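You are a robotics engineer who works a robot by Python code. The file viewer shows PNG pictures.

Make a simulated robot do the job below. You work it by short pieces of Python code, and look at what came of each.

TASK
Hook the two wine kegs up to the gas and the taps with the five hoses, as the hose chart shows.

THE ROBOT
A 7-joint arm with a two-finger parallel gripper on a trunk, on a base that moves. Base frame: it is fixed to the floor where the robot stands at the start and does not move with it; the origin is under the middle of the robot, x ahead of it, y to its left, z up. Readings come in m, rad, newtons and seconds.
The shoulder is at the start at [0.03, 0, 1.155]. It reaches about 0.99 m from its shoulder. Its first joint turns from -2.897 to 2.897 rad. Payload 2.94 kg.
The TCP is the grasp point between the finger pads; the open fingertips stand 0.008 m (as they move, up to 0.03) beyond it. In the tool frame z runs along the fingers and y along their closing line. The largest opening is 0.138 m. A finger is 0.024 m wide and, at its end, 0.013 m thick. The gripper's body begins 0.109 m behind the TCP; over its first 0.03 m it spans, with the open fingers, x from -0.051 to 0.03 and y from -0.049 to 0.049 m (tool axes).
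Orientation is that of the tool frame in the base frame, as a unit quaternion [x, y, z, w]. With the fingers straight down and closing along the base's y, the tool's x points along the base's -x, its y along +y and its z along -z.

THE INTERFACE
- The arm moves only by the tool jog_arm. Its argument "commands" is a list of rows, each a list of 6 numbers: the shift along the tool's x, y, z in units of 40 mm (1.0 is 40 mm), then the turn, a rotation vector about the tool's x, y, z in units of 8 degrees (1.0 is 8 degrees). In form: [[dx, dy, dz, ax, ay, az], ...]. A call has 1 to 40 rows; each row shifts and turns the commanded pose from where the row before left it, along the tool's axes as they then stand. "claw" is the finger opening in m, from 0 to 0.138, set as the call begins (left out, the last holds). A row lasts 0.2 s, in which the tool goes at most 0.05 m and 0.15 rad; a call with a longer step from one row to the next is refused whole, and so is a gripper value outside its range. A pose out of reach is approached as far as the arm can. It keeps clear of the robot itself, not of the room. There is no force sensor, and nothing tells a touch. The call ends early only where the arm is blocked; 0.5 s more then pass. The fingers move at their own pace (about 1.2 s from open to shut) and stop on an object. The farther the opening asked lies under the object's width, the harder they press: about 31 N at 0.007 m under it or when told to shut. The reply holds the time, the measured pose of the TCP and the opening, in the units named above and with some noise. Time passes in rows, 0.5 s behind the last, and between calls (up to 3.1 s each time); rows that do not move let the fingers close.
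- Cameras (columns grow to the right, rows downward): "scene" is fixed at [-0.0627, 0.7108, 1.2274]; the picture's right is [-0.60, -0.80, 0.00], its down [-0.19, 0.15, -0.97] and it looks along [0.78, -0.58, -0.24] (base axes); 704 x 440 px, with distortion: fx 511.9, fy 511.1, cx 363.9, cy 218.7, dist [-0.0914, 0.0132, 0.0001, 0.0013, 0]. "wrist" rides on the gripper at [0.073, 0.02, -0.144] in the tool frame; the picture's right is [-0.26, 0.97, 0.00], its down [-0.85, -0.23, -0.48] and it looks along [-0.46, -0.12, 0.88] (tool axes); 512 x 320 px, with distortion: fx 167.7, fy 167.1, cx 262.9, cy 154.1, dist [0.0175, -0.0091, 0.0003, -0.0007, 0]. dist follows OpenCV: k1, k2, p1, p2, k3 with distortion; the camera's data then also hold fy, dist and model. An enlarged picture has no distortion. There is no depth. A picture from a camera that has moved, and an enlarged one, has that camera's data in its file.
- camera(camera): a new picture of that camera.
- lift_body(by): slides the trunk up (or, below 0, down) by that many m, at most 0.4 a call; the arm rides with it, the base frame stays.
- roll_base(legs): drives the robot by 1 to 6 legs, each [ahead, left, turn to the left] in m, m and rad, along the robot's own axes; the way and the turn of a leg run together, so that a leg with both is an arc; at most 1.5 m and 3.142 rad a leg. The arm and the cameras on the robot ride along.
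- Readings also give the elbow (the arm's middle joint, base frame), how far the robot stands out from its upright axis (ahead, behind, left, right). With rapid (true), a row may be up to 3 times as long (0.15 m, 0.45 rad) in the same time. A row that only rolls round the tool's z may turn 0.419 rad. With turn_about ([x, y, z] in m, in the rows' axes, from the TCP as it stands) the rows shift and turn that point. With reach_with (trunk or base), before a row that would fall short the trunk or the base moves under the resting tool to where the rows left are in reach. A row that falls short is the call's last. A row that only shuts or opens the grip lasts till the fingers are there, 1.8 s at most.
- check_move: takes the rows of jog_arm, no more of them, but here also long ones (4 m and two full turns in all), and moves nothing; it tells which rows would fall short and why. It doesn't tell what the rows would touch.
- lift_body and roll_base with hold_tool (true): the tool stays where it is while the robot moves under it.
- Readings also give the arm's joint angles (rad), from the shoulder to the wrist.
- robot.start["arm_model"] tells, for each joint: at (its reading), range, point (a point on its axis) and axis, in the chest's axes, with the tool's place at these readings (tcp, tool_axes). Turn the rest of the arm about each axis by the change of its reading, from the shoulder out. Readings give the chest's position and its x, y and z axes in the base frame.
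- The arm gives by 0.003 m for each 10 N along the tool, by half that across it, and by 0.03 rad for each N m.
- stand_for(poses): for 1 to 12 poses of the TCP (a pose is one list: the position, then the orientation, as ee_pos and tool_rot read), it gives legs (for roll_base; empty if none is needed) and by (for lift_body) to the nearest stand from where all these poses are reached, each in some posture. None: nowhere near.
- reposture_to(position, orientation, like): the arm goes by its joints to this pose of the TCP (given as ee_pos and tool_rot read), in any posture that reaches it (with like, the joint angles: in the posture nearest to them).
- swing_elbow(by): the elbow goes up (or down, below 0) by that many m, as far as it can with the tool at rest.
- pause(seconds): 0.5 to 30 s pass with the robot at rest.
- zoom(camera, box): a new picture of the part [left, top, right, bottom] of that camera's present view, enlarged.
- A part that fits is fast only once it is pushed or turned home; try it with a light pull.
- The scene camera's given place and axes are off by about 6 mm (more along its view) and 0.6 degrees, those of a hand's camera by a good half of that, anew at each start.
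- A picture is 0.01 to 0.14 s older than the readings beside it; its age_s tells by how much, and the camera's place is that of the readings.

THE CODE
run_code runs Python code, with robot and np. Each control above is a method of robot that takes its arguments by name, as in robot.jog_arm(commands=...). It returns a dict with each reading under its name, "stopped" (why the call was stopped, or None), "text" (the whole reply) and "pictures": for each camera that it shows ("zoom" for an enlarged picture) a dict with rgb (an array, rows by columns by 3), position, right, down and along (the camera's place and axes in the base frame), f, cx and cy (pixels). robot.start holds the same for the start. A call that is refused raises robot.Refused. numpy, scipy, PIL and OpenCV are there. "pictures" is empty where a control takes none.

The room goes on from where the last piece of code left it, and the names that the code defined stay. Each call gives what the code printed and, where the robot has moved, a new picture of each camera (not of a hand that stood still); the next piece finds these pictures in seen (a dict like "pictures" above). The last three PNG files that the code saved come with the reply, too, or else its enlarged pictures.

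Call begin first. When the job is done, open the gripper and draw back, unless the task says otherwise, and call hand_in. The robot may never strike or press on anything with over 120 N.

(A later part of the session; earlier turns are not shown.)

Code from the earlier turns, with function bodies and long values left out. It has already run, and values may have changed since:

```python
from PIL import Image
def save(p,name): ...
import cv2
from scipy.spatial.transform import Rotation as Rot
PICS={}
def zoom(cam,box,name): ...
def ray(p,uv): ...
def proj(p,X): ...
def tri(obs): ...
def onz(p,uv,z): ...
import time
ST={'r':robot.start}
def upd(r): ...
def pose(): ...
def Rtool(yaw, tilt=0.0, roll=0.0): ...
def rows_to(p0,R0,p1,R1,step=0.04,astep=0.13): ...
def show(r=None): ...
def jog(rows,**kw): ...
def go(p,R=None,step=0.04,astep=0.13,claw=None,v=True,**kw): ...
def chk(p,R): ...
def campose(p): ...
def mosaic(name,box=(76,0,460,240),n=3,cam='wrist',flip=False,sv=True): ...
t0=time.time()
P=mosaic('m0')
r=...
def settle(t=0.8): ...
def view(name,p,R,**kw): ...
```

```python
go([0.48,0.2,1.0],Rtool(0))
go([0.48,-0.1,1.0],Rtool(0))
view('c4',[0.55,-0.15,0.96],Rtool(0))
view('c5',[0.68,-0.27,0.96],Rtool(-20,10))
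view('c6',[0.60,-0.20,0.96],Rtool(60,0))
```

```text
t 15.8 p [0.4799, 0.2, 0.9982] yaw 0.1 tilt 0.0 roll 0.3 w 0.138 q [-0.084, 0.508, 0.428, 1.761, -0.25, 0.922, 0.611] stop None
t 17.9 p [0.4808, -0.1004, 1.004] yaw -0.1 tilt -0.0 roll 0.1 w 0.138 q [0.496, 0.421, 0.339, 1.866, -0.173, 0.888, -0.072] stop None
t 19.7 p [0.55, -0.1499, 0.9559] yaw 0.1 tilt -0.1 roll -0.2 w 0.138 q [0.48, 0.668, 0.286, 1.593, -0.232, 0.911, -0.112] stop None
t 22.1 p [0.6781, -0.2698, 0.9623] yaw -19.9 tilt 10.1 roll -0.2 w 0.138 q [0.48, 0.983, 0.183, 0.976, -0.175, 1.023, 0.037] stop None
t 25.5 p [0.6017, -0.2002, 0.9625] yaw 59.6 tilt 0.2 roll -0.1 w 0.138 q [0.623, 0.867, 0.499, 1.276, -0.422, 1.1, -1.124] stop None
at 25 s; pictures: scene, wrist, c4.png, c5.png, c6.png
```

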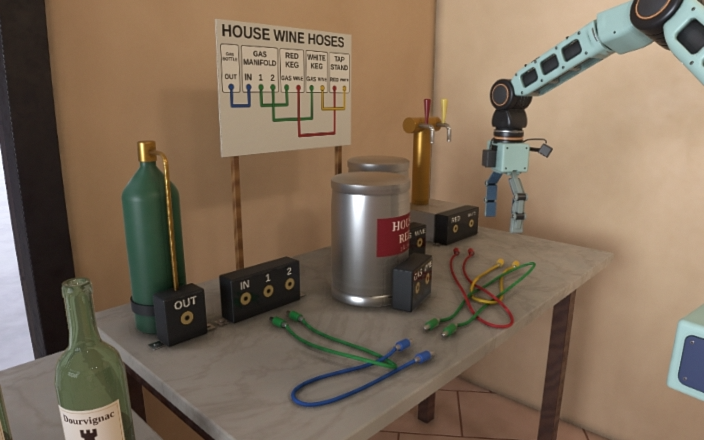

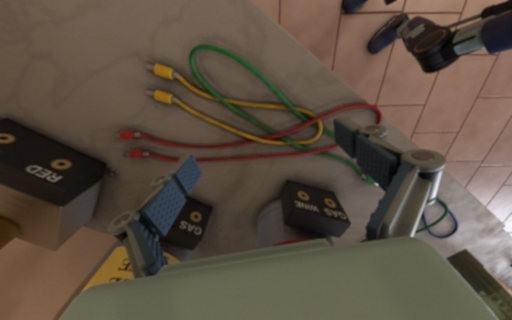

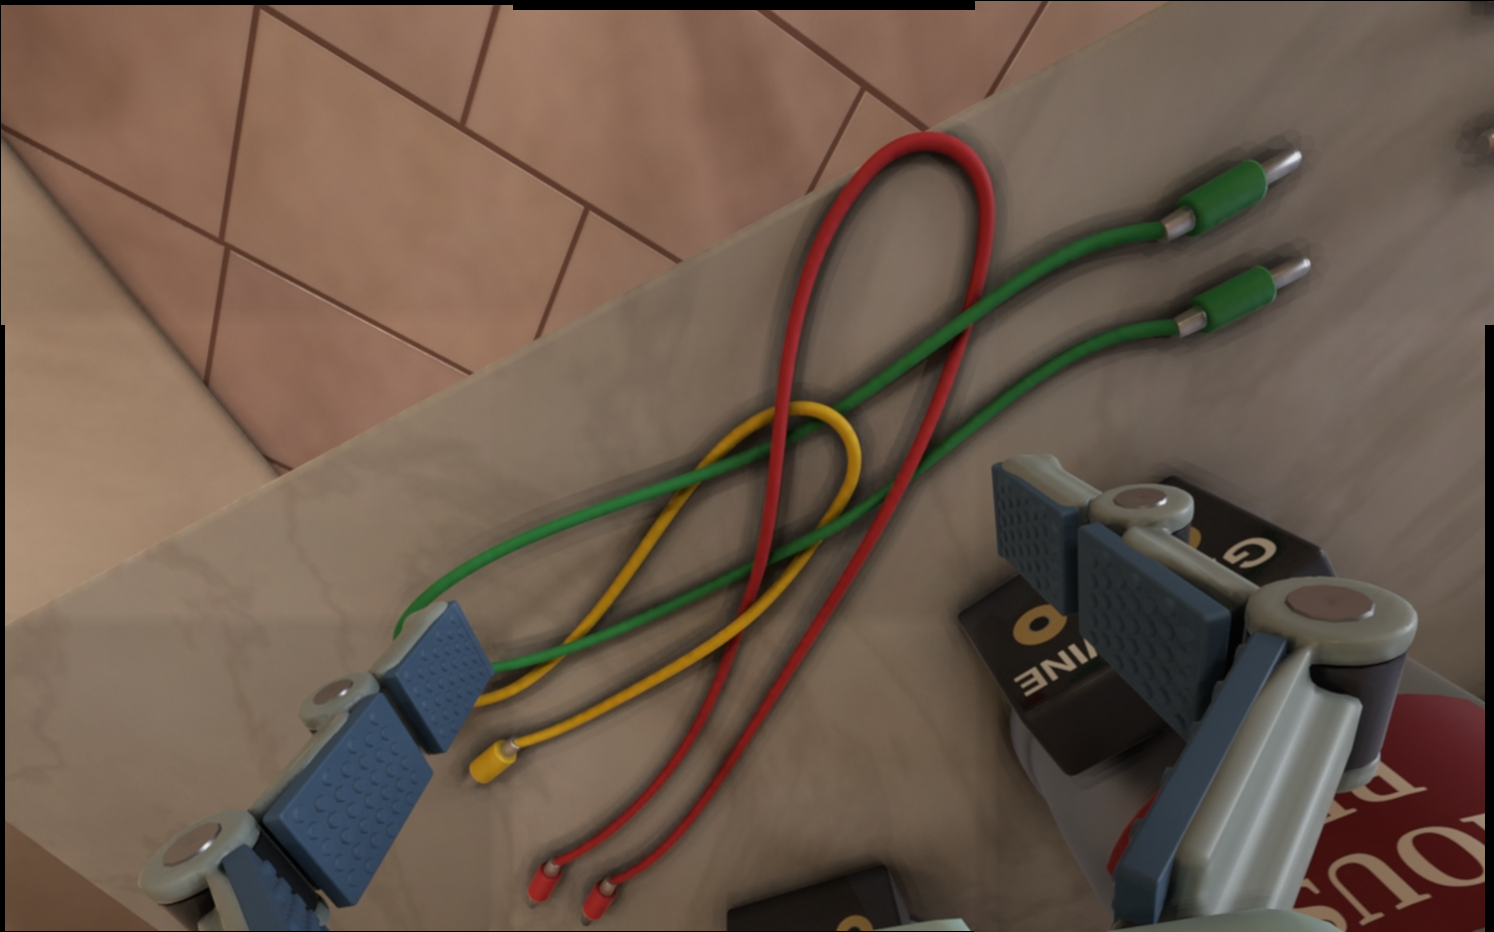

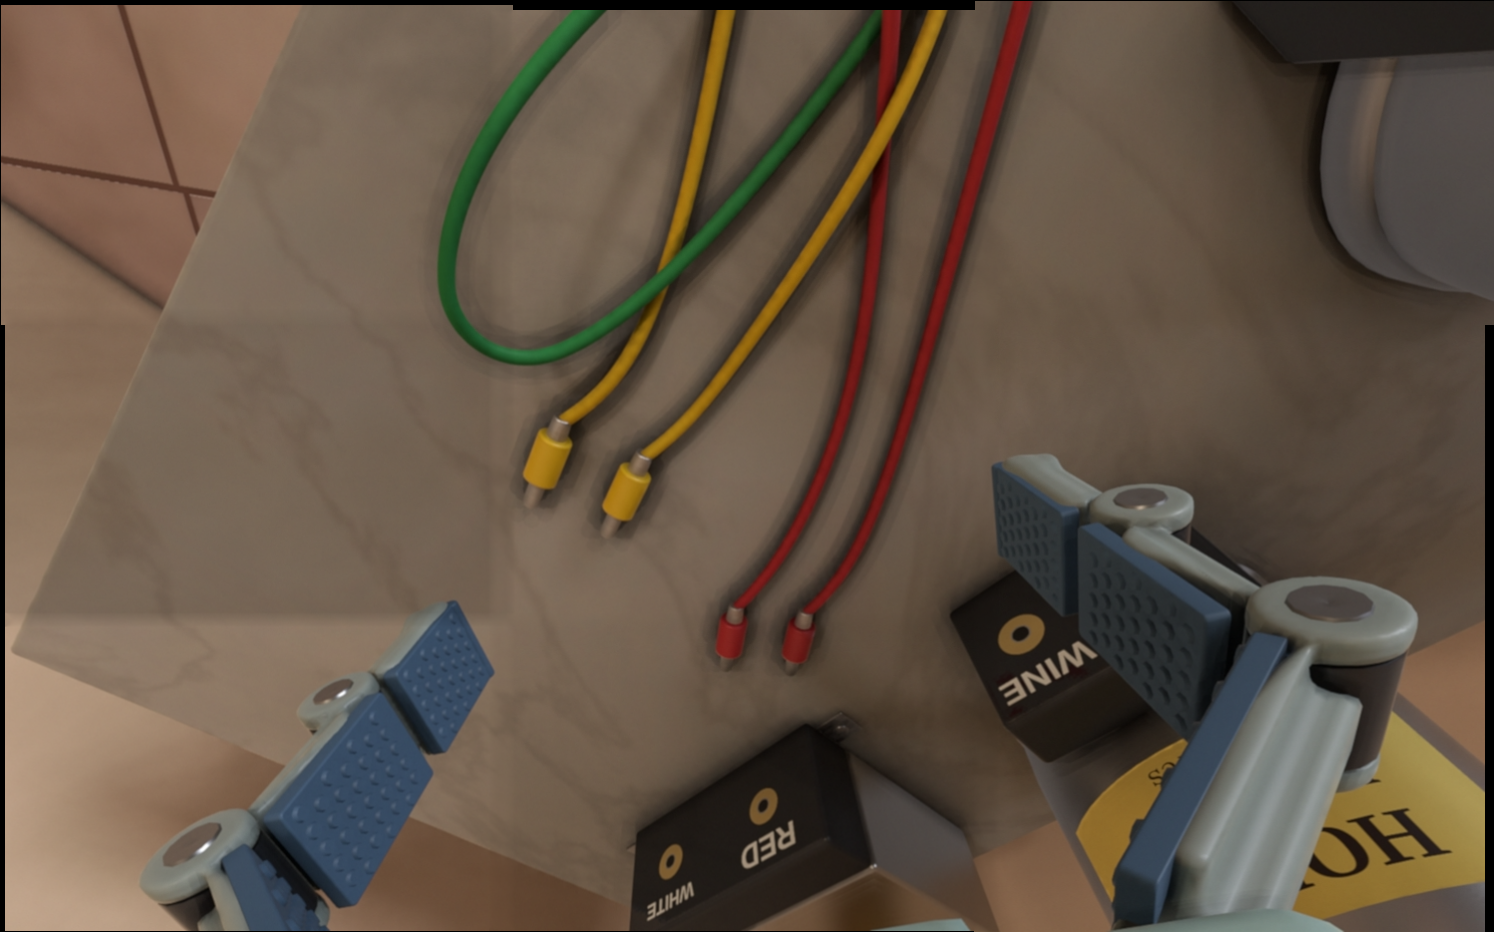

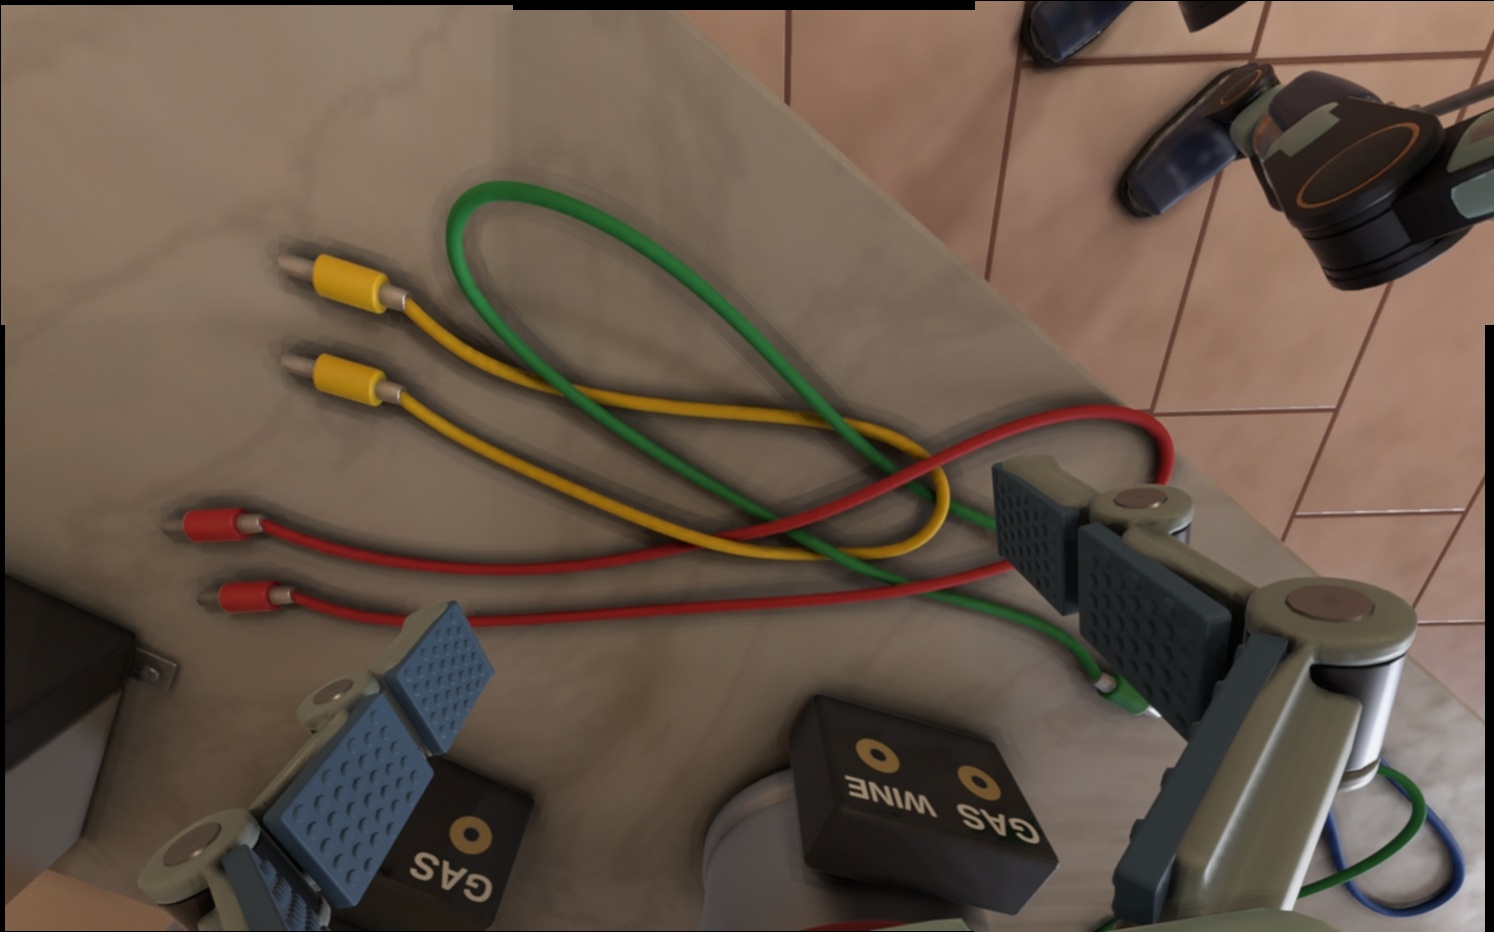

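```python
from scipy import ndimage as ndi
from scipy.optimize import least_squares
def colmask(img,col):
    im=cv2.GaussianBlur(img,(0,0),0.8).astype(np.float32)+1
    R_,G_,B_=im[...,0],im[...,1],im[...,2]
    if col=='g': return G_/(R_+4)>1.25
    if col=='b': return B_/(R_+4)>1.35
    if col=='r': return (R_/(G_+4)>2.0)
    if col=='y': return (R_/(B_+4)>2.4)&(G_/(B_+4)>1.7)
def blob(P,uv,col,rad=70):
    if isinstance(P,str):P=PICS[P]
    u,v=map(int,uv);x0=max(0,u-rad);y0=max(0,v-rad)
    m=colmask(P['rgb'][y0:v+rad,x0:u+rad],col); m=ndi.binary_fill_holes(ndi.binary_opening(m,iterations=2))
    lab,n=ndi.label(m); k=lab[v-y0,u-x0]
    if k==0: return None
    ys,xs=np.nonzero(lab==k); return np.array([xs.mean()+x0,ys.mean()+y0]),len(xs)
def ringpts(P,uv,rad=50):
    if isinstance(P,str):P=PICS[P]
    u,v=map(int,uv);x0=max(0,u-rad);y0=max(0,v-rad)
    im=cv2.GaussianBlur(P['rgb'][y0:v+rad,x0:u+rad],(0,0),0.7).astype(np.float32)
    s=im[...,0]-im[...,2]
    yy,xx=np.mgrid[:s.shape[0],:s.shape[1]]; near=np.hypot(xx-(u-x0),yy-(v-y0))<rad*0.5
    hi=np.percentile(s[near],95); lo=np.percentile(s,15)
    S=4; s4=cv2.resize(s,None,fx=S,fy=S,interpolation=cv2.INTER_CUBIC)
    m=ndi.binary_fill_holes(s4>(hi+lo)/2); lab,n=ndi.label(m); k=lab[(v-y0)*S,(u-x0)*S]
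    if k==0:return None
    c=max(cv2.findContours((lab==k).astype(np.uint8),cv2.RETR_EXTERNAL,cv2.CHAIN_APPROX_NONE)[0],key=len)[:,0].astype(np.float32)
    return (c+0.5)/S-0.5+[x0,y0]
def ring(P,uv,rad=50):
    c=ringpts(P,uv,rad); e=cv2.fitEllipse(c.astype(np.float32)); return np.array(e[0]),e[1]
OB={
'b1':('b',{'m0':(1043,365),'c1':(460,495),'c3':(235,48)}),
'b2':('b',{'m0':(1030,302),'c1':(408,402)}),
'gA1':('g',{'c1':(747,791),'c2':(912,607),'c3':(512,586)}),
'gA2':('g',{'c1':(808,770),'c2':(935,543),'c3':(583,588)}),
'gB1':('g',{'m0':(903,449),'c1':(310,609),'c2':(535,785),'c4':(1236,298)}),
'gB2':('g',{'m0':(883,405),'c1':(248,549),'c2':(474,784),'c4':(1224,196)}),
'y1':('y',{'m0':(515,705),'c4':(491,762),'c5':(626,491),'c6':(348,379)}),
'y2':('y',{'c5':(547,458),'c6':(350,283)}),
'r1':('r',{'m0':(582,797),'c4':(598,902),'c5':(798,641),'c6':(248,597)}),
'r2':('r',{'m0':(547,785),'c4':(544,883),'c5':(731,637),'c6':(213,525)}),
'OUT':('o',{'m0':(1421,593),'c1':(1114,810),'c2':(1275,214),'c3':(825,700)}),
'IN':('o',{'c1':(898,875),'c3':(630,704)}),
'M1':('o',{'c1':(812,901),'c3':(539,706)}),
'RG':('o',{'m0':(875,575),'c6':(979,782)}),
'RW':('o',{'m0':(816,617),'c4':(1039,624),'c6':(877,755)}),
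'WG':('o',{'m0':(739,810),'c6':(471,834)}),
'WW':('o',{'m0':(686,828),'c5':(1021,634)}),
'TR':('o',{'m0':(534,887),'c5':(763,805)}),
'TW':('o',{'m0':(466,910),'c5':(670,861)}),
}
OBS={}
for k,(col,d) in OB.items():
    OBS[k]=[]
    for n,uv in d.items():
        res=ring(n,uv) if col=='o' else blob(n,uv,col)
        if res is None or np.linalg.norm(res[0]-uv)>4: print('bad',k,n,uv,res); continue
        OBS[k].append((n,res[0]))
def corr(P,x):
    pos,Rc=campose(P); Q=dict(P); Rn=Rc@Rot.from_rotvec(x[:3]).as_matrix()
    Q.update(position=pos+Rc@x[3:6],right=Rn[:,0],down=Rn[:,1],along=Rn[:,2]); return Q
keys=[k for k in OBS if len(OBS[k])>=2]
X0=np.array([tri(OBS[k])[0] for k in keys])
def resid(z):
    x=z[:6];X=z[6:].reshape(-1,3);out=[]
    C={n:corr(PICS[n],x) for n in ['m0','c1','c2','c3','c4','c5','c6']}
    for k,Xk in zip(keys,X):
        for n,uv in OBS[k]: out+=list(proj(C[n],Xk)[0]-uv)
    return np.array(out+list(x[:3]/0.01)+list(x[3:]/0.005))
z0=np.r_[np.zeros(6),X0.ravel()]
print('before',np.sqrt(np.mean(resid(z0)**2)))
s=least_squares(resid,z0,loss='soft_l1',x_scale=0.001);print('after',np.sqrt(np.mean(s.fun**2)),s.x[:6])
cov=np.linalg.inv(s.jac.T@s.jac)*np.mean(s.fun**2);print(np.sqrt(np.diag(cov))[:6])
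CAL=s.x[:6].copy(); PT=dict(zip(keys,s.x[6:].reshape(-1,3)))
i=0
for k in keys:
    n=len(OBS[k]);print(k,PT[k],s.fun[i:i+2*n].round(1));i+=2*n
```

```text
before 1.4330740321261417
after 0.871569211363964 [ 0.0058 -0.0032  0.0026  0.0008  0.0012  0.0025]
[0.001  0.0013 0.0009 0.0005 0.0008 0.0009]
b1 [0.5087 0.1731 0.8181] [ 0.   0.5 -0.8 -0.4  0.3  0.1]
b2 [0.4645 0.1686 0.8128] [ 0.1  0.8 -0.1 -0.4]
gA1 [0.728  0.2562 0.8131] [ 0.1 -0.7  0.2  0.7  0.2  0. ]
gA2 [0.7227 0.2953 0.8134] [ 0.1 -0.9  0.3  0.9  0.3  0. ]
gB1 [0.5455 0.0674 0.8128] [ 3.6 -0.7  0.  -0.6 -0.8  0.4 -0.2  1.5]
gB2 [0.5072 0.0597 0.8134] [ 3.9 -0.5 -0.  -1.3 -0.8  0.6 -0.2  2.2]
y1 [ 0.6994 -0.3355  0.8089] [ 2.5 -0.1  1.1  1.  -0.6 -0.9 -0.6 -0.4]
y2 [ 0.6646 -0.3539  0.8084] [ 0.1 -0.4 -0.3  0.1]
r1 [ 0.8343 -0.3184  0.8101] [ 1.4 -0.3  0.2  0.4 -0.8 -1.6 -0.7  0.3]
r2 [ 0.8078 -0.3479  0.8098] [ 1.7 -0.5  0.2  0.3 -0.8 -1.4 -0.8  0.3]
OUT [0.7658 0.4555 0.8462] [-0.4 -1.1  0.7 -0.7  0.3  0.5 -0.1  0.4]
IN [0.7854 0.3319 0.8472] [ 0.2 -0.5 -0.3  0.4]
M1 [0.7944 0.2779 0.8473] [ 0.2 -0.4 -0.3  0.4]
RG [0.6324 0.0233 0.8471] [ 0.3  0.7  0.2 -0.4]
RW [ 0.6591 -0.0289  0.8453] [ 2.7 -0.2 -0.9  0.4  0.5  0. ]
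WG [ 0.8566 -0.1507  0.8478] [ 0. -0. -0.  0.]
WW [ 0.8647 -0.2087  0.8519] [ 0.1  1.7 -0.1 -0.5]
TR [ 0.892  -0.3848  0.8638] [-0.1  0.1  0.  -0.1]
TW [ 0.9153 -0.4755  0.8566] [ 1.2  0.2 -0.6  0. ]
at 25 s; pictures: none, as the robot has not moved
```

```python
def topview(P,z,x0,x1,y0,y1,res=0.0005,img=None):
    # picture with +x up, +y left
    xs=np.arange(x1,x0,-res);ys=np.arange(y1,y0,-res)
    XX,YY=np.meshgrid(xs,ys,indexing='ij')
    X=np.stack([XX.ravel(),YY.ravel(),np.full(XX.size,z)],1)
    uv=proj(P,X).astype(np.float32); bad=((X-P['position'])@P['along'])<0.02; uv[bad]=-100
    return cv2.remap(P['rgb'] if img is None else img,uv[:,0].reshape(XX.shape),uv[:,1].reshape(XX.shape),cv2.INTER_LINEAR)
fm=np.full(PICS['c1']['rgb'].shape[:2],255,np.uint8)
cv2.fillPoly(fm,[np.array([[125,932],[130,830],[290,680],[445,590],[505,670],[440,790],[350,932]]),np.array([[980,450],[1060,445],[1200,480],[1430,580],[1390,790],[1340,932],[1100,932],[1130,720],[985,570]])],0)
fm[905:]=0;fm[:14]=0;fm[:,:8]=0;fm[:,-14:]=0
for a in (498,996): fm[:,a-18:a+18]=0
for a in (311,621): fm[a-14:a+14]=0
def texmatch(a,b,cal,z,box):
    out=[];res=0.0005
    Pa,Pb=corr(PICS[a],cal),corr(PICS[b],cal)
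    ims=[];ms=[]
    for P in (Pa,Pb):
        T=topview(P,z,*box,res=res);M=topview(P,z,*box,res=res,img=fm)>250
        hsv=cv2.cvtColor(T,cv2.COLOR_RGB2HSV); obj=(hsv[...,1]>85)|(hsv[...,2]<60)
        M&=~ndi.binary_dilation(obj,iterations=22)
        g=np.log(T.astype(np.float32).mean(2)+5); g=cv2.GaussianBlur(g,(0,0),1.5)-cv2.GaussianBlur(g,(0,0),6)
        ims.append(g);ms.append(M)
    h=28;s=10
    for i in range(h+s,ims[0].shape[0]-h-s,36):
        for j in range(h+s,ims[0].shape[1]-h-s,36):
            if not(ms[0][i-h:i+h,j-h:j+h].all() and ms[1][i-h-4:i+h+4,j-h-4:j+h+4].all()):continue
            c=cv2.matchTemplate(ims[1][i-h-s:i+h+s,j-h-s:j+h+s],ims[0][i-h:i+h,j-h:j+h],cv2.TM_CCOEFF_NORMED)
            k=np.unravel_index(c.argmax(),c.shape)
            if c.max()<0.7 or min(k)==0 or max(k)==2*s:continue
            d2i=c[k[0]-1,k[1]]-2*c[k]+c[k[0]+1,k[1]];d2j=c[k[0],k[1]-1]-2*c[k]+c[k[0],k[1]+1]
            di=k[0]-s+0.5*(c[k[0]-1,k[1]]-c[k[0]+1,k[1]])/d2i;dj=k[1]-s+0.5*(c[k[0],k[1]-1]-c[k[0],k[1]+1])/d2j
            Xa=[box[1]-i*res,box[3]-j*res,z];Xb=[box[1]-(i+di)*res,box[3]-(j+dj)*res,z]
            out.append((a,proj(Pa,Xa)[0],b,proj(Pb,Xb)[0]))
    return out
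TM=[]
for a,b in [('c1','c2'),('c1','c3'),('c2','c3')]:
    m=texmatch(a,b,CAL,0.803,(0.42,0.8,0.1,0.56));print(a,b,len(m));TM+=m
for a,b in [('c4','c5'),('c4','c6'),('c5','c6')]:
    m=texmatch(a,b,CAL,0.802,(0.5,0.95,-0.6,0.05));print(a,b,len(m));TM+=m
VS=['c1','c2','c3','c4','c5','c6']
OBS2={k:[o for o in v if o[0]!='m0'] for k,v in OBS.items()}
keys=[k for k in OBS2 if len(OBS2[k])>=2]
def resid(z):
    x=z[:6];zt=z[6];X=z[7:].reshape(-1,3);out=[]
    C={n:corr(PICS[n],x) for n in VS}
    for k,Xk in zip(keys,X):
        for n,uv in OBS2[k]: out+=list(proj(C[n],Xk)[0]-uv)
    for a,ua,b,ub in TM: out+=list((onz(C[a],ua,zt)-onz(C[b],ub,zt))[:2]/0.001)
    return np.array(out+list(x[:3]/0.01)+list(x[3:]/0.005))
z0=np.r_[CAL,0.803,np.array([PT[k] for k in keys]).ravel()]
s=least_squares(resid,z0,loss='soft_l1',f_scale=0.5,x_scale=0.001);print('after',np.sqrt(np.mean(s.fun**2)),s.x[:7])
cov=np.linalg.pinv(s.jac.T@s.jac)*np.mean(s.fun**2);print(np.sqrt(np.diag(cov))[:7])
CAL=s.x[:6].copy();ZT=s.x[6]; PT.update(dict(zip(keys,s.x[7:].reshape(-1,3))))
i=0
for k in keys:
    n=len(OBS2[k]);print(k,PT[k],s.fun[i:i+2*n].round(1));i+=2*n
print(s.fun[i:].round(1))
```

```text
c1 c2 28
c1 c3 51
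c2 c3 48
c4 c5 5
c4 c6 1
c5 c6 2
after 0.6040880238670907 [ 0.0037 -0.0065  0.0012  0.0024 -0.0009  0.0033  0.801 ]
[0.0008 0.0009 0.0007 0.0003 0.0005 0.0003 0.0008]
b1 [0.509  0.1719 0.8123] [-0.  -0.7 -0.1  0.2]
gA1 [0.7287 0.2565 0.8107] [-0.1 -0.4  0.2  0.8  0.3 -0. ]
gA2 [0.7234 0.2959 0.8109] [-0.1 -0.5  0.2  0.9  0.4 -0. ]
gB1 [0.545  0.0676 0.8115] [ 0.1 -0.7 -1.9  0.1  0.1  2.3]
gB2 [0.5066 0.0599 0.8121] [ 0.1 -1.3 -1.9  0.2  0.1  2.5]
y1 [ 0.6994 -0.336   0.8062] [ 0.8 -0.1 -2.3 -0.4 -0.5  0.3]
y2 [ 0.6662 -0.3565  0.8003] [-0.  0.  0. -0.]
r1 [ 0.8357 -0.3189  0.8074] [ 0.3 -0.2 -1.5 -0.5 -0.3  1.1]
r2 [ 0.8087 -0.3484  0.8075] [ 0.2 -0.2 -1.5 -0.4 -0.3  1.4]
OUT [0.7663 0.4565 0.8437] [ 0.3 -0.2  0.   0.2 -0.1 -0.1]
IN [0.7866 0.3327 0.8446] [ 0.1 -0.1 -0.1  0.1]
M1 [0.7961 0.2784 0.8445] [ 0.  -0.1 -0.1  0.1]
RW [ 0.6595 -0.0269  0.8414] [-0.2 -0.3 -0.1  0.7]
[ 0.6 -0.5  0.6 -0.8  0.2 -0.4  0.  -0.3 -0.2 -0.1  0.2 -0.4 -0.3 -0.1 -0.2 -0.2 -0.1 -0.1  0.  -0.2  0.1 -0.1  0.3 -0.2 -0.3 -0.  -0.8 -0.  -0.5
  0.2 -0.2  0.5  0.3  0.   0.6 -0.2 -0.3  0.5 -0.4  0.4  0.5  0.1  0.5  0.4  0.9 -0.   0.4 -0.   0.5 -0.   0.6 -0.   0.6 -0.   0.6  0.2  0.6 -0.1
  0.6 -0.6  0.4 -0.4  0.1  0.2  0.1  0.2  0.2  0.2 -0.2 -0.  -0.7  0.5  0.1  0.2  0.1 -0.   0.   0.1  0.1  0.1 -0.   0.   0.   0.2  0.4 -0.4 -0.1
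  0.1 -0.1 -0.   0.2 -0.1  0.1 -0.  -0.3  0.3  0.5 -0.3  0.4 -0.4  0.1  0.1  0.1  0.1  0.2  0.2  0.3 -0.6 -0.2  0.3 -0.5  0.5  0.   0.  -0.1 -0.1
 -0.1 -0.   0.4  0.2 -0.   0.3  0.2 -0.2 -0.  -0.   0.1 -0.2  0.3 -0.3  0.2 -0.2  0.1 -0.2  0.2 -0.3  0.4 -0.3  3.   0.6  0.4  0.1  1.5  0.1 -0.2
 -0.3  0.1 -0.4  0.2 -0.1 -0.9 -0.4 -0.7 -0.4  0.2 -0.5  0.2 -0.6 -0.1  0.4  0.6 -0.6  0.1  0.1  0.3 -0.2 -0.1  0.5 -0.2  0.4  0.3  0.2  0.3  0.2
  0.1  0.1 -0.1  0.3 -0.2  0.3 -0.2  0.2  0.3  0.   0.2  0.1  0.2  0.3 -0.1  0.1 -0.2  0.1 -0.5  0.6  0.4  0.5  0.9 -0.9 -0.6  0.5 -0.4  0.1 -0.4
  0.1  0.6  0.2  0.4 -0.2 -0.2  0.   0.1 -0.6 -0.5  0.1 -0.3  0.  -0.2 -0.2 -0.1  0.3 -0.1 -0.  -0.2 -0.2 -0.1 -0.2 -0.4 -0.2 -0.4  0.1 -0.3  0.1
 -0.3 -0.2 -0.2 -0.2 -0.4  0.1 -0.3  0.1 -0.3 -0.  -0.4 -0.2 -0.2 -0.3 -0.5  0.1  0.3 -0.6  0.1 -0.9 -0.3 -0.3 -3.4  0.9 -2.4  0.9 -2.1  0.6 -2.5
  0.6 -1.9  0.2 -1.4  1.5  1.9  0.7  1.7  0.7  0.4 -0.6  0.1  0.5 -0.2  0.7]
at 25 s; pictures: none, as the robot has not moved
```

```python
go([0.50,-0.15,1.0],Rtool(0),v=False)
go([0.46,0.28,0.98],Rtool(-35),v=False); show(settle(1.5))
def claw(w,n=1):
    r=upd(robot.jog_arm(commands=[[0,0,0,0,0,0]]*n,claw=w)); return r
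SC=robot.start['pictures']['scene']
def szoom(X,half,name):
    uv=proj(SC,X)[0]; u=np.clip(uv[0],half*1.6,704-half*1.6); v=np.clip(uv[1],half,440-half)
    return zoom('scene',[u-half*1.6,v-half,u+half*1.6,v+half],name)
ims=[];wims=[]
for w in [0.138,0.05,0.034,0.018]:
    claw(w); r=settle(1.0); show(r)
    P=szoom(np.array(r['ee_pos'])+[0,0,0.03],55,f'f{w}'); im=P['rgb'].copy()
    uv=proj(P,r['ee_pos'])[0]; cv2.drawMarker(im,tuple(int(x) for x in uv),(255,0,0),cv2.MARKER_CROSS,14,1); ims.append(im); print(uv,P['f'])
    wims.append(zoom('wrist',[180,90,340,190],f'fw{w}')['rgb'])
Image.fromarray(np.vstack([np.hstack(ims[:2]),np.hstack(ims[2:])])).save('a.png')
Image.fromarray(np.vstack([np.hstack(wims[:2]),np.hstack(wims[2:])])).save('b.png')
```

```text
t 32.0 p [0.4578, 0.2778, 0.9823] yaw -34.8 tilt -0.3 roll -0.1 w 0.138 q [-0.351, 0.562, 0.3, 1.695, -0.194, 0.918, 1.333] stop None
t 33.2 p [0.4578, 0.2778, 0.9823] yaw -34.8 tilt -0.3 roll -0.1 w 0.138 q [-0.351, 0.562, 0.3, 1.695, -0.194, 0.918, 1.333] stop None
[349.2929 300.509 ] 2035.8
t 35.4 p [0.4578, 0.2778, 0.9823] yaw -34.8 tilt -0.3 roll -0.1 w 0.0498 q [-0.351, 0.562, 0.3, 1.695, -0.194, 0.918, 1.333] stop None
[349.2929 300.509 ] 2035.8
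t 37.0 p [0.4578, 0.2778, 0.9823] yaw -34.8 tilt -0.3 roll -0.1 w 0.0338 q [-0.351, 0.562, 0.3, 1.695, -0.194, 0.918, 1.333] stop None
[349.2929 300.509 ] 2035.8
t 38.8 p [0.4578, 0.2778, 0.9823] yaw -34.8 tilt -0.3 roll -0.1 w 0.0181 q [-0.351, 0.562, 0.3, 1.695, -0.194, 0.918, 1.333] stop None
[349.2929 300.509 ] 2035.8
at 39 s; pictures: scene, wrist, fw0.018.png, a.png, b.png
```

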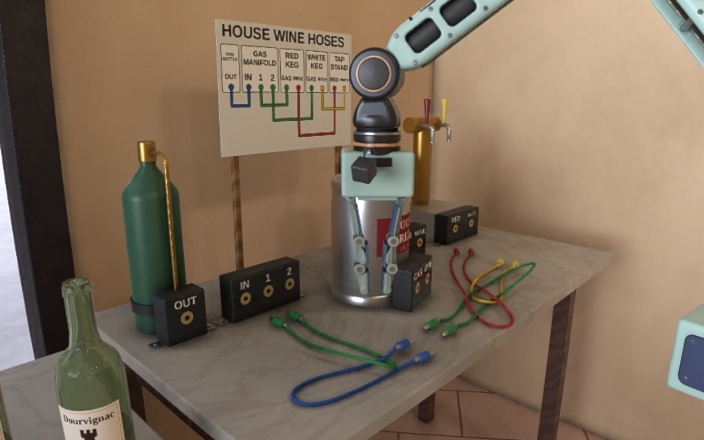

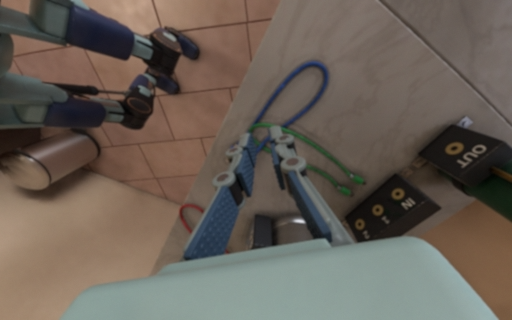

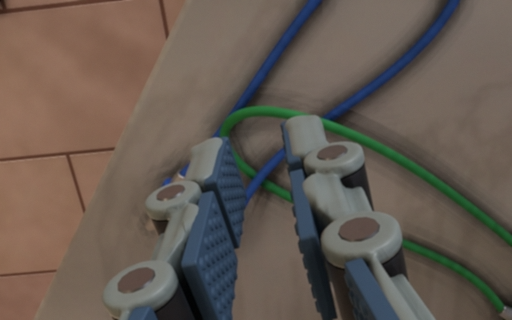

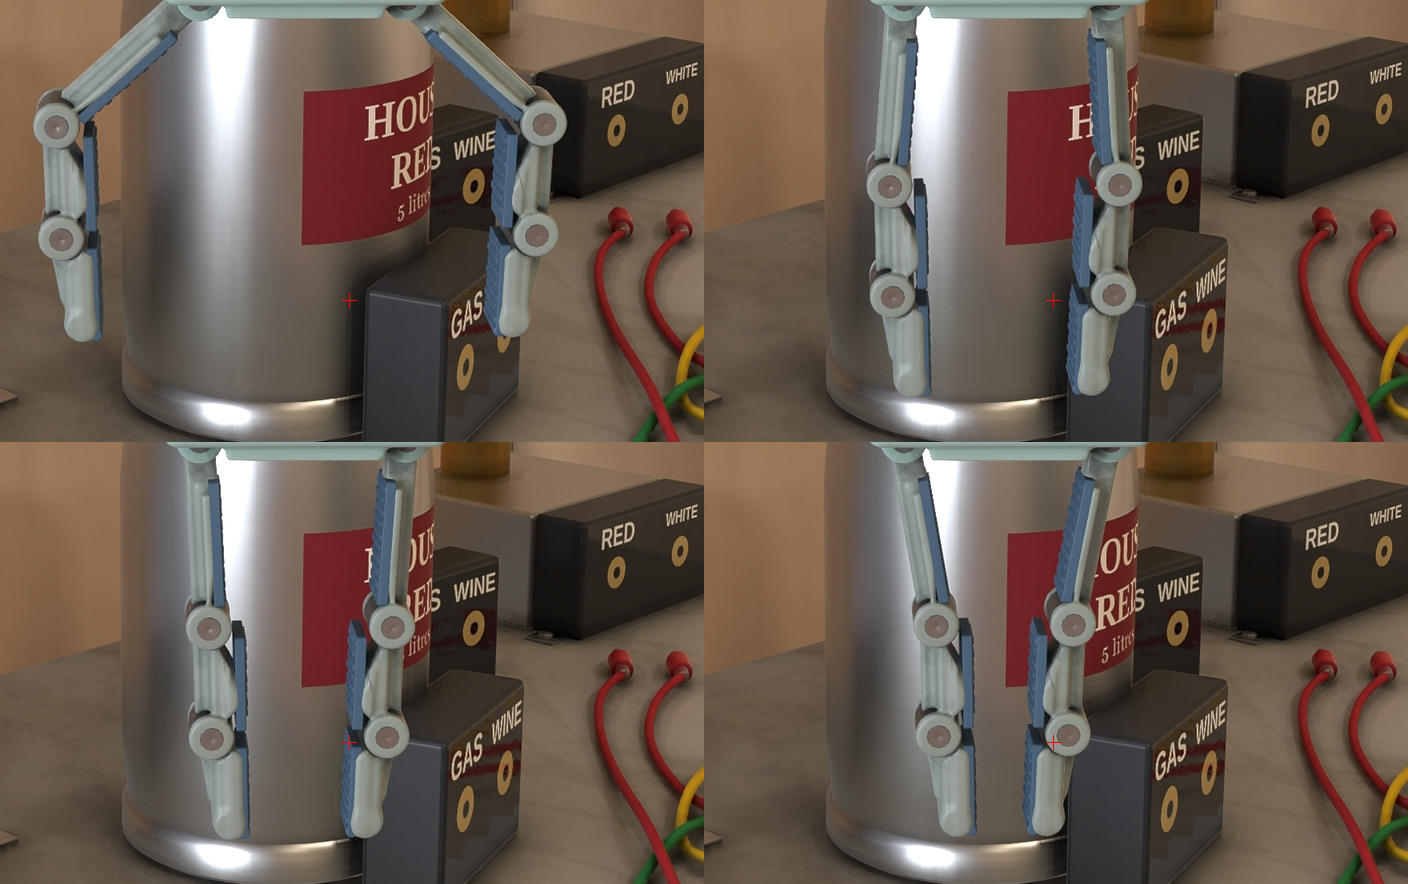

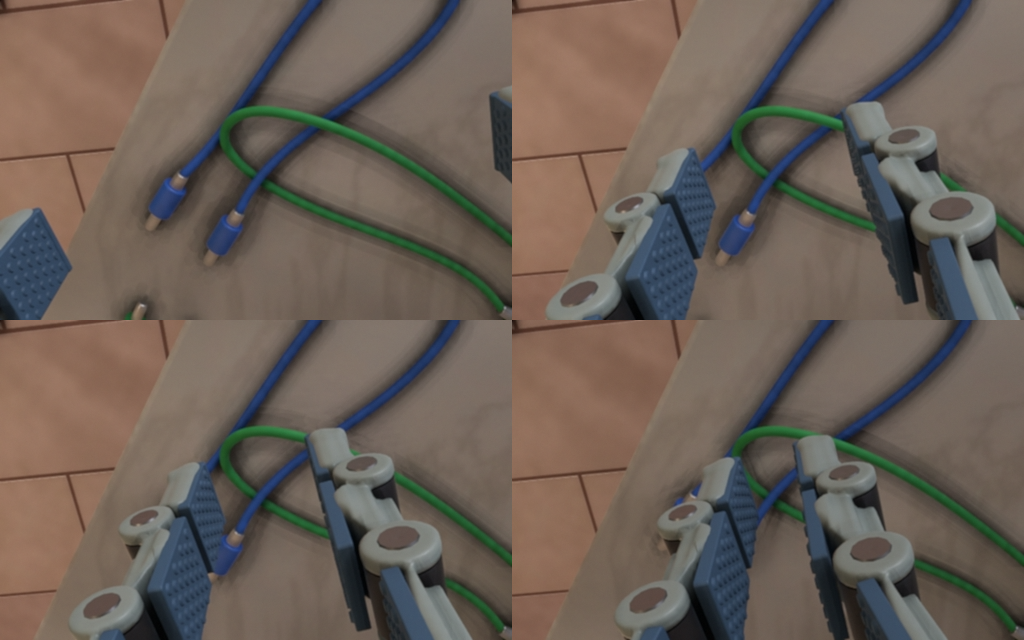

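```python
# given camera pose in tool frame
TC=[]
for n in VS:
    P=PICS[n];p,R=P['tool'];pos,Rc=campose(P)
    TC.append(np.r_[R.inv().apply(pos-p),(R.inv()*Rot.from_matrix(Rc)).as_rotvec()])
TC=np.array(TC);print(TC)
TC=TC.mean(0)
def toolof(P):
    pos,Rc=campose(P);R=Rot.from_matrix(Rc)*Rot.from_rotvec(TC[3:]).inv();return pos-R.apply(TC[:3]),R
def intool(P,cal=None):
    Q=dict(P);Rc=Rot.from_rotvec(TC[3:]).as_matrix();Q.update(position=TC[:3].copy(),right=Rc[:,0],down=Rc[:,1],along=Rc[:,2]);return corr(Q,CAL if cal is None else cal)
for cal in (np.zeros(6),CAL):
    Q=intool(PICS['c1'],cal)
    for uv,y in [((456,602),-0.069),((494,673),-0.069),((993,465),0.069),((997,553),0.069)]:
        o,d=ray(Q,uv);print(uv,o+d*(y-o[1])/d[1])
# scene calibration
zoom('scene',[140,250,320,362],'sa')
go([0.46,0.28,1.15],Rtool(0),v=False);go([0.42,-0.05,1.17],Rtool(0),v=False);settle()
zoom('scene',[140,250,320,362],'sa');zoom('scene',[380,200,540,300],'sb');zoom('scene',[370,290,490,365],'sc')
```

```text
[[ 0.073   0.0203 -0.1452 -0.3456 -0.4511  1.7918]
 [ 0.0722  0.0168 -0.1457 -0.3461 -0.4503  1.7936]
 [ 0.0714  0.0212 -0.1426 -0.3465 -0.4545  1.7938]
 [ 0.0756  0.0223 -0.1456 -0.3461 -0.4552  1.7928]
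 [ 0.0731  0.0214 -0.145  -0.3466 -0.4552  1.7949]
 [ 0.0709  0.0206 -0.1423 -0.3473 -0.4509  1.7941]]
(456, 602) [ 0.013  -0.069   0.0032]
(494, 673) [-0.0105 -0.069   0.0031]
(993, 465) [ 0.015   0.069  -0.0005]
(997, 553) [-0.0089  0.069   0.0012]
(456, 602) [ 0.0119 -0.069   0.0085]
(494, 673) [-0.0119 -0.069   0.0084]
(993, 465) [ 0.0157  0.069  -0.0007]
(997, 553) [-0.0077  0.069   0.0014]
at 43 s; pictures: scene, wrist, sa.png, sb.png, sc.png
```

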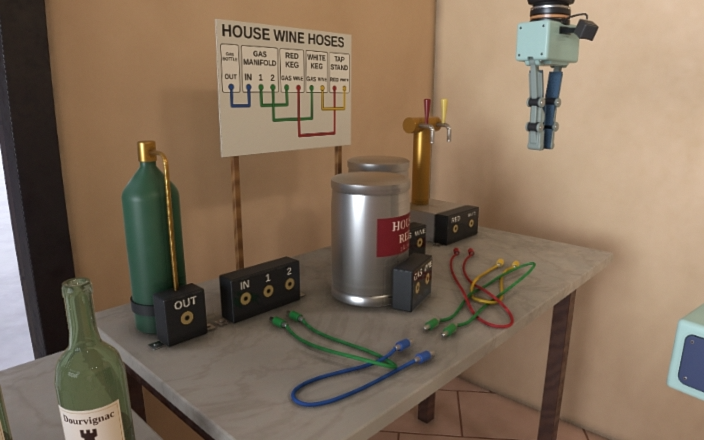

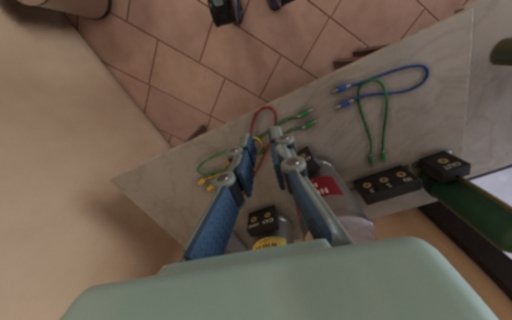

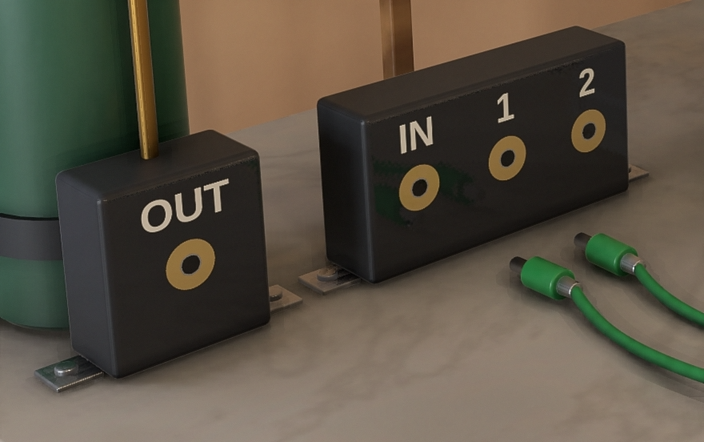

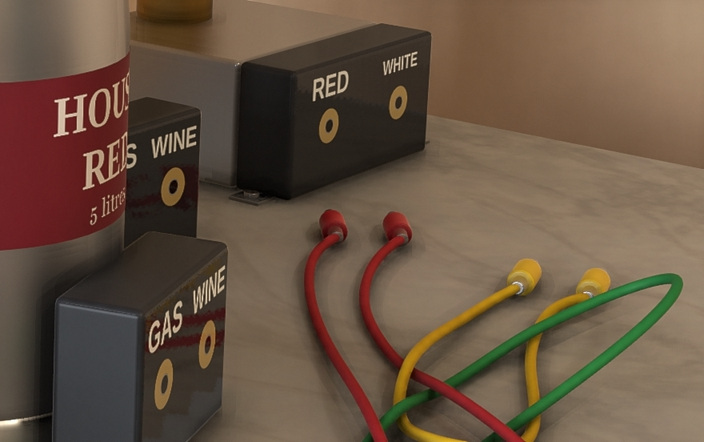

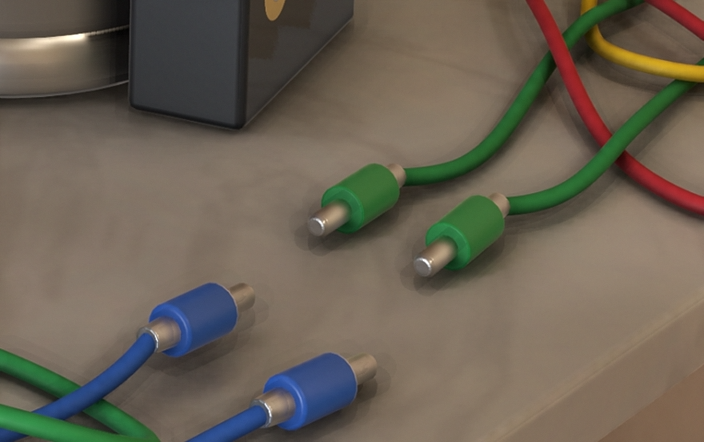

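```python
def alt(P,a):
    Q=dict(P);p,R=P['tool'];Rt=toolof(P)[1]
    Q['position']=(1-a)*P['position']+a*(p+Rt.apply(TC[:3]));return Q
for a in (0,0.5,1):
    PA={n:alt(PICS[n],a) for n in VS}
    def resid2(z):
        x=z[:6];zt=z[6];X=z[7:].reshape(-1,3);out=[]
        C={n:corr(PA[n],x) for n in VS}
        for k,Xk in zip(keys,X):
            for n,uv in OBS2[k]: out+=list(proj(C[n],Xk)[0]-uv)
        for a_,ua,b,ub in TM: out+=list((onz(C[a_],ua,zt)-onz(C[b],ub,zt))[:2]/0.001)
        return np.array(out+list(x[:3]/0.01)+list(x[3:]/0.005))
    s2=least_squares(resid2,s.x,loss='soft_l1',f_scale=0.5,x_scale=0.001);print(a,s2.cost,np.sqrt(np.mean(s2.fun**2)),s2.x[:7])
def campt():
    P=robot.zoom(camera='wrist',box=[250,150,300,180])['pictures']['zoom'];return toolof(P)
def campt():
    P=robot.camera(camera='wrist')['pictures']['wrist'];return toolof(P)
p0=campt()[0];e0=pose()[0];print(p0,e0)
for d in [[0.002,0,0],[0.002,0,0],[0,0.002,0],[0,0.002,0],[0,0,0.002],[0.01,0,0],[0.01,0,0],[0,0,0],[0,0,0],[-0.024,-0.004,-0.002]]:
    R=pose()[1];jog([[float(x) for x in R.inv().apply(d)/0.04]+[0,0,0]]);settle(1.0)
    print(d,((campt()[0]-p0)*1000).round(1),((pose()[0]-e0)*1000).round(1))
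```

```text
0 31.528408087322234 0.6040880134699659 [ 0.0037 -0.0065  0.0012  0.0024 -0.0009  0.0033  0.801 ]
0.5 28.56777266097565 0.5491193255788076 [-0.0002 -0.003   0.0018  0.0011 -0.0021  0.0041  0.7985]
1 45.36954911443888 0.7320728350185082 [-0.004   0.0001  0.0025  0.     -0.0033  0.0052  0.796 ]
[ 0.4184 -0.0456  1.1736] [ 0.4205 -0.0462  1.1731]
[0.002, 0, 0] [ 3.3 -1.2 -1.2] [ 3.1 -0.7 -2.2]
[0.002, 0, 0] [ 6.9 -0.6 -1.9] [ 4.2 -0.4  0.1]
[0, 0.002, 0] [ 6.5  0.4 -0.7] [ 4.6  1.7 -0.2]
[0, 0.002, 0] [ 5.8  2.7 -1. ] [ 4.1  2.  -1.3]
[0, 0, 0.002] [5.3 2.9 1.3] [3.4 3.4 1. ]
[0.01, 0, 0] [14.7  1.6  1.9] [16.2  3.3  2.2]
[0.01, 0, 0] [25.   1.8  0.7] [24.7  1.8  0.8]
[0, 0, 0] [25.   1.8  0.7] [24.7  1.8  0.8]
[0, 0, 0] [25.   1.8  0.7] [24.7  1.8  0.8]
[-0.024, -0.004, -0.002] [ 2.8 -0.5 -0.4] [ 1.2 -1.8 -1.9]
at 58 s; pictures: scene, wrist
```

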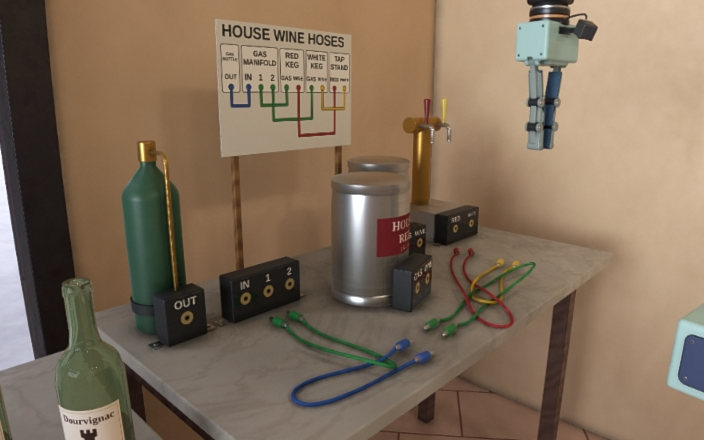

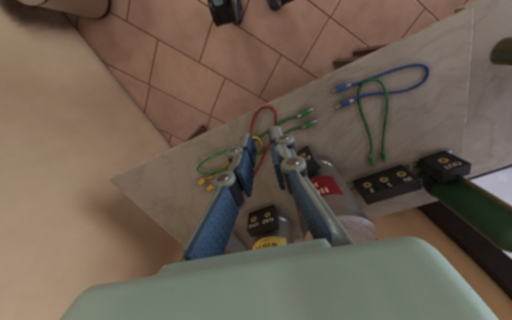

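```python
SO={'OUT':('sa','o',(190,264)),'IN':('sa','o',(419,187)),'M1':('sa','o',(507,158)),'M2':('sa','o',(588,130)),
'gA1':('sa','g',(610,254)),'gA2':('sa','g',(545,277)),'TR':('sb','o',(329,125)),'TW':('sb','o',(398,102)),'WW':('sb','o',(173,187)),'RG':('sb','o',(164,384)),'RW':('sb','o',(207,344)),
'gB1':('sc','g',(362,198)),'gB2':('sc','g',(465,232)),'b1':('sc','b',(195,320)),'b2':('sc','b',(311,391))}
OBS3={k:list(v) for k,v in OBS.items()};OBS3['M2']=[('c2',ring('c2',(1035,719),40)[0])]
for k,(n,col,uv) in SO.items():
    res=ring(n,uv,34) if col=='o' else blob(n,uv,col)
    if res is None or np.linalg.norm(res[0]-uv)>4: print('bad',k,res);continue
    OBS3[k].append((n,res[0]))
VS7=VS+['m0'];PA={n:alt(PICS[n],0.5) for n in VS7}
keys=[k for k in OBS3 if len(OBS3[k])>=2];PT['M2']=np.array([0.806,0.224,0.844])
SOCK=['OUT','IN','M1','M2','RG','RW','WG','WW','TR','TW']
def shiftP(P,d):
    Q=dict(P);Q['position']=P['position']+d[:3];Rn=Rot.from_rotvec(d[3:]).as_matrix()@campose(P)[1];Q.update(right=Rn[:,0],down=Rn[:,1],along=Rn[:,2]);return Q
def resid3(z):
    x=z[:6];zt=z[6];xs=z[7:13];hw=z[13];dv=z[14:56].reshape(7,6);X=z[56:].reshape(-1,3);out=[]
    C={n:shiftP(corr(PA[n],x),dv[i]) for i,n in enumerate(VS7)}
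    for n in ('sa','sb','sc'):C[n]=corr(PICS[n],xs)
    for k,Xk in zip(keys,X):
        for n,uv in OBS3[k]: out+=list((proj(C[n],Xk)[0]-uv)/(0.3 if k in SOCK else 0.8))
    for a_,ua,b,ub in TM: out+=list((onz(C[a_],ua,zt)-onz(C[b],ub,zt))[:2]/0.0006)
    Q=intool(PICS['c1'],x)
    for uv,X_ in [((456,602),(0.012,-hw,0.008)),((494,673),(-0.012,-hw,0.008)),((993,465),(0.012,hw,0.008)),((997,553),(-0.012,hw,0.008))]:
        out+=list((proj(Q,X_)[0]-uv)/3)
    sg=np.tile([0.0008]*3+[0.001]*3,(7,1));sg[6]*=4
    return np.array(out+list(x[:3]/0.007)+list(x[3:]/0.004)+list(xs[:3]/0.012)+list(xs[3:]/0.008)+[(hw-0.07)/0.002]+list((dv/sg).ravel()))
z0=np.r_[CAL,0.80,np.zeros(6),0.07,np.zeros(42),np.array([PT[k] for k in keys]).ravel()]
s3=least_squares(resid3,z0,loss='soft_l1',x_scale=0.001);print(np.sqrt(np.mean(s3.fun**2)),s3.x[:14])
cov=np.linalg.pinv(s3.jac.T@s3.jac);print(np.sqrt(np.diag(cov))[:14]);print(s3.x[14:56].reshape(7,6))
CAL=s3.x[:6].copy();ZT=s3.x[6];CALS=s3.x[7:13].copy();PT.update(dict(zip(keys,s3.x[56:].reshape(-1,3))))
i=0
for k in keys:
    n=len(OBS3[k]);print(k,PT[k],s3.fun[i:i+2*n].round(1));i+=2*n
CV={n:shiftP(corr(PA[n],CAL),s3.x[14:56].reshape(7,6)[i]) for i,n in enumerate(VS7)}
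def grid(T,x1,y1,res,x0,y0):
    T=T.copy()
    for x in np.arange(np.ceil(x0*10)/10,x1,0.1):
        i=int((x1-x)/res);cv2.line(T,(0,i),(T.shape[1],i),(255,255,255),1);cv2.putText(T,'%.1f'%x,(2,i-2),0,0.45,(255,255,0),1)
    for y in np.arange(np.ceil(y0*10)/10,y1,0.1):
        j=int((y1-y)/res);cv2.line(T,(j,0),(j,T.shape[0]),(255,255,255),1);cv2.putText(T,'%.1f'%y,(j+2,12),0,0.45,(255,255,0),1)
    return T
bx=(0.35,1.1,-0.65,0.6)
T=topview(CV['m0'],0.805,*bx,res=0.001);T1=topview(CV['c1'],0.805,*bx,res=0.001);T[:,:480]=T1[:,:480]
Image.fromarray(grid(T,1.1,0.6,0.001,0.35,-0.65)).save('a.png')
```

```text
bad b1 (array([197.7486, 316.6607]), 3604)
bad b2 (array([314.658 , 388.7599]), 4082)
0.5584803724676624 [ 0.0008 -0.0041  0.0012  0.0007 -0.0007  0.0037  0.8018  0.0073  0.0183 -0.0046  0.0038  0.0019 -0.0105  0.07  ]
[0.0011 0.0013 0.0013 0.0005 0.0004 0.0012 0.0013 0.0017 0.0018 0.0014 0.002  0.0021 0.002  0.0006]
[[-0.0003  0.0003  0.0006  0.0004  0.0005 -0.0003]
 [ 0.0003 -0.0005 -0.0001 -0.0003 -0.0004 -0.0016]
 [ 0.      0.0002 -0.0005  0.0006 -0.0005  0.0002]
 [ 0.0002 -0.0004  0.0002 -0.0005 -0.0004  0.0003]
 [-0.0003  0.0001 -0.      0.0002  0.0004  0.0002]
 [ 0.      0.0002 -0.0003 -0.0006 -0.0002  0.0006]
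 [ 0.0018  0.0002  0.0012  0.0005  0.0036  0.0009]]
b1 [0.5089 0.173  0.8172] [-0.   0.2 -0.8 -0.2  0.3  0.1]
b2 [0.4647 0.1685 0.8117] [ 0.1  0.4 -0.  -0.2]
gA1 [0.7303 0.2557 0.8105] [ 0.2 -0.6  1.7  0.3  0.5 -0.5  1.  -0.4]
gA2 [0.7254 0.295  0.8104] [ 0.1 -0.7  2.6  0.2  0.4 -0.5  1.1 -0.4]
gB1 [0.5466 0.0654 0.8101] [ 0.4 -0.1 -0.  -0.1 -0.7 -0.2 -0.8 -0.2 -0.6 -0.5]
gB2 [0.5082 0.0575 0.8107] [ 0.7  0.1 -0.2 -0.5 -0.6  0.2 -0.7 -0.1 -0.8 -0.2]
y1 [ 0.6981 -0.3348  0.8117] [ 1.  -0.5  0.3  0.2 -1.   0.3  0.   0.1]
y2 [ 0.6642 -0.3537  0.8094] [-0.1  0.6  0.4 -0.1]
r1 [ 0.8324 -0.3181  0.8125] [-0.4 -0.9 -0.  -0.5 -0.1  0.1 -0.2  0.8]
r2 [ 0.8057 -0.3471  0.8127] [ 0.  -1.2 -0.2 -0.5 -0.3  0.1 -0.2  1.1]
OUT [0.765  0.4547 0.8463] [ 0.1 -1.8  0.2  0.  -0.1  1.2  0.3 -0.1 -1.2 -0.1]
IN [0.7861 0.3317 0.8464] [-0.2 -0.2  0.1  0.5  0.   0.1]
M1 [0.7954 0.2777 0.8464] [-0.1 -0.1  0.1  0.6  0.2  0.3]
RG [0.6328 0.0236 0.8459] [ 0.   0.7  0.3 -0.3 -0.1  0. ]
RW [ 0.6588 -0.0309  0.8461] [-0.4  0.6  1.5  0.1 -0.4 -0.1  0.8  0.6]
WG [ 0.8593 -0.1503  0.8461] [-0.   0.4  0.1 -0.2]
WW [ 0.8689 -0.2092  0.8465] [ 0.2  0.  -0.1  0.   0.1 -0. ]
TR [ 0.913  -0.3974  0.8467] [-0.1 -0.  -0.  -0.1 -0.1 -0.1]
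TW [ 0.9278 -0.4856  0.8471] [-0.5 -0.3  0.1 -0.1 -0.2 -0.1]
M2 [0.8041 0.2241 0.8468] [ 0.2 -0.4  0.4 -0.2]
at 58 s; pictures: a.png
```

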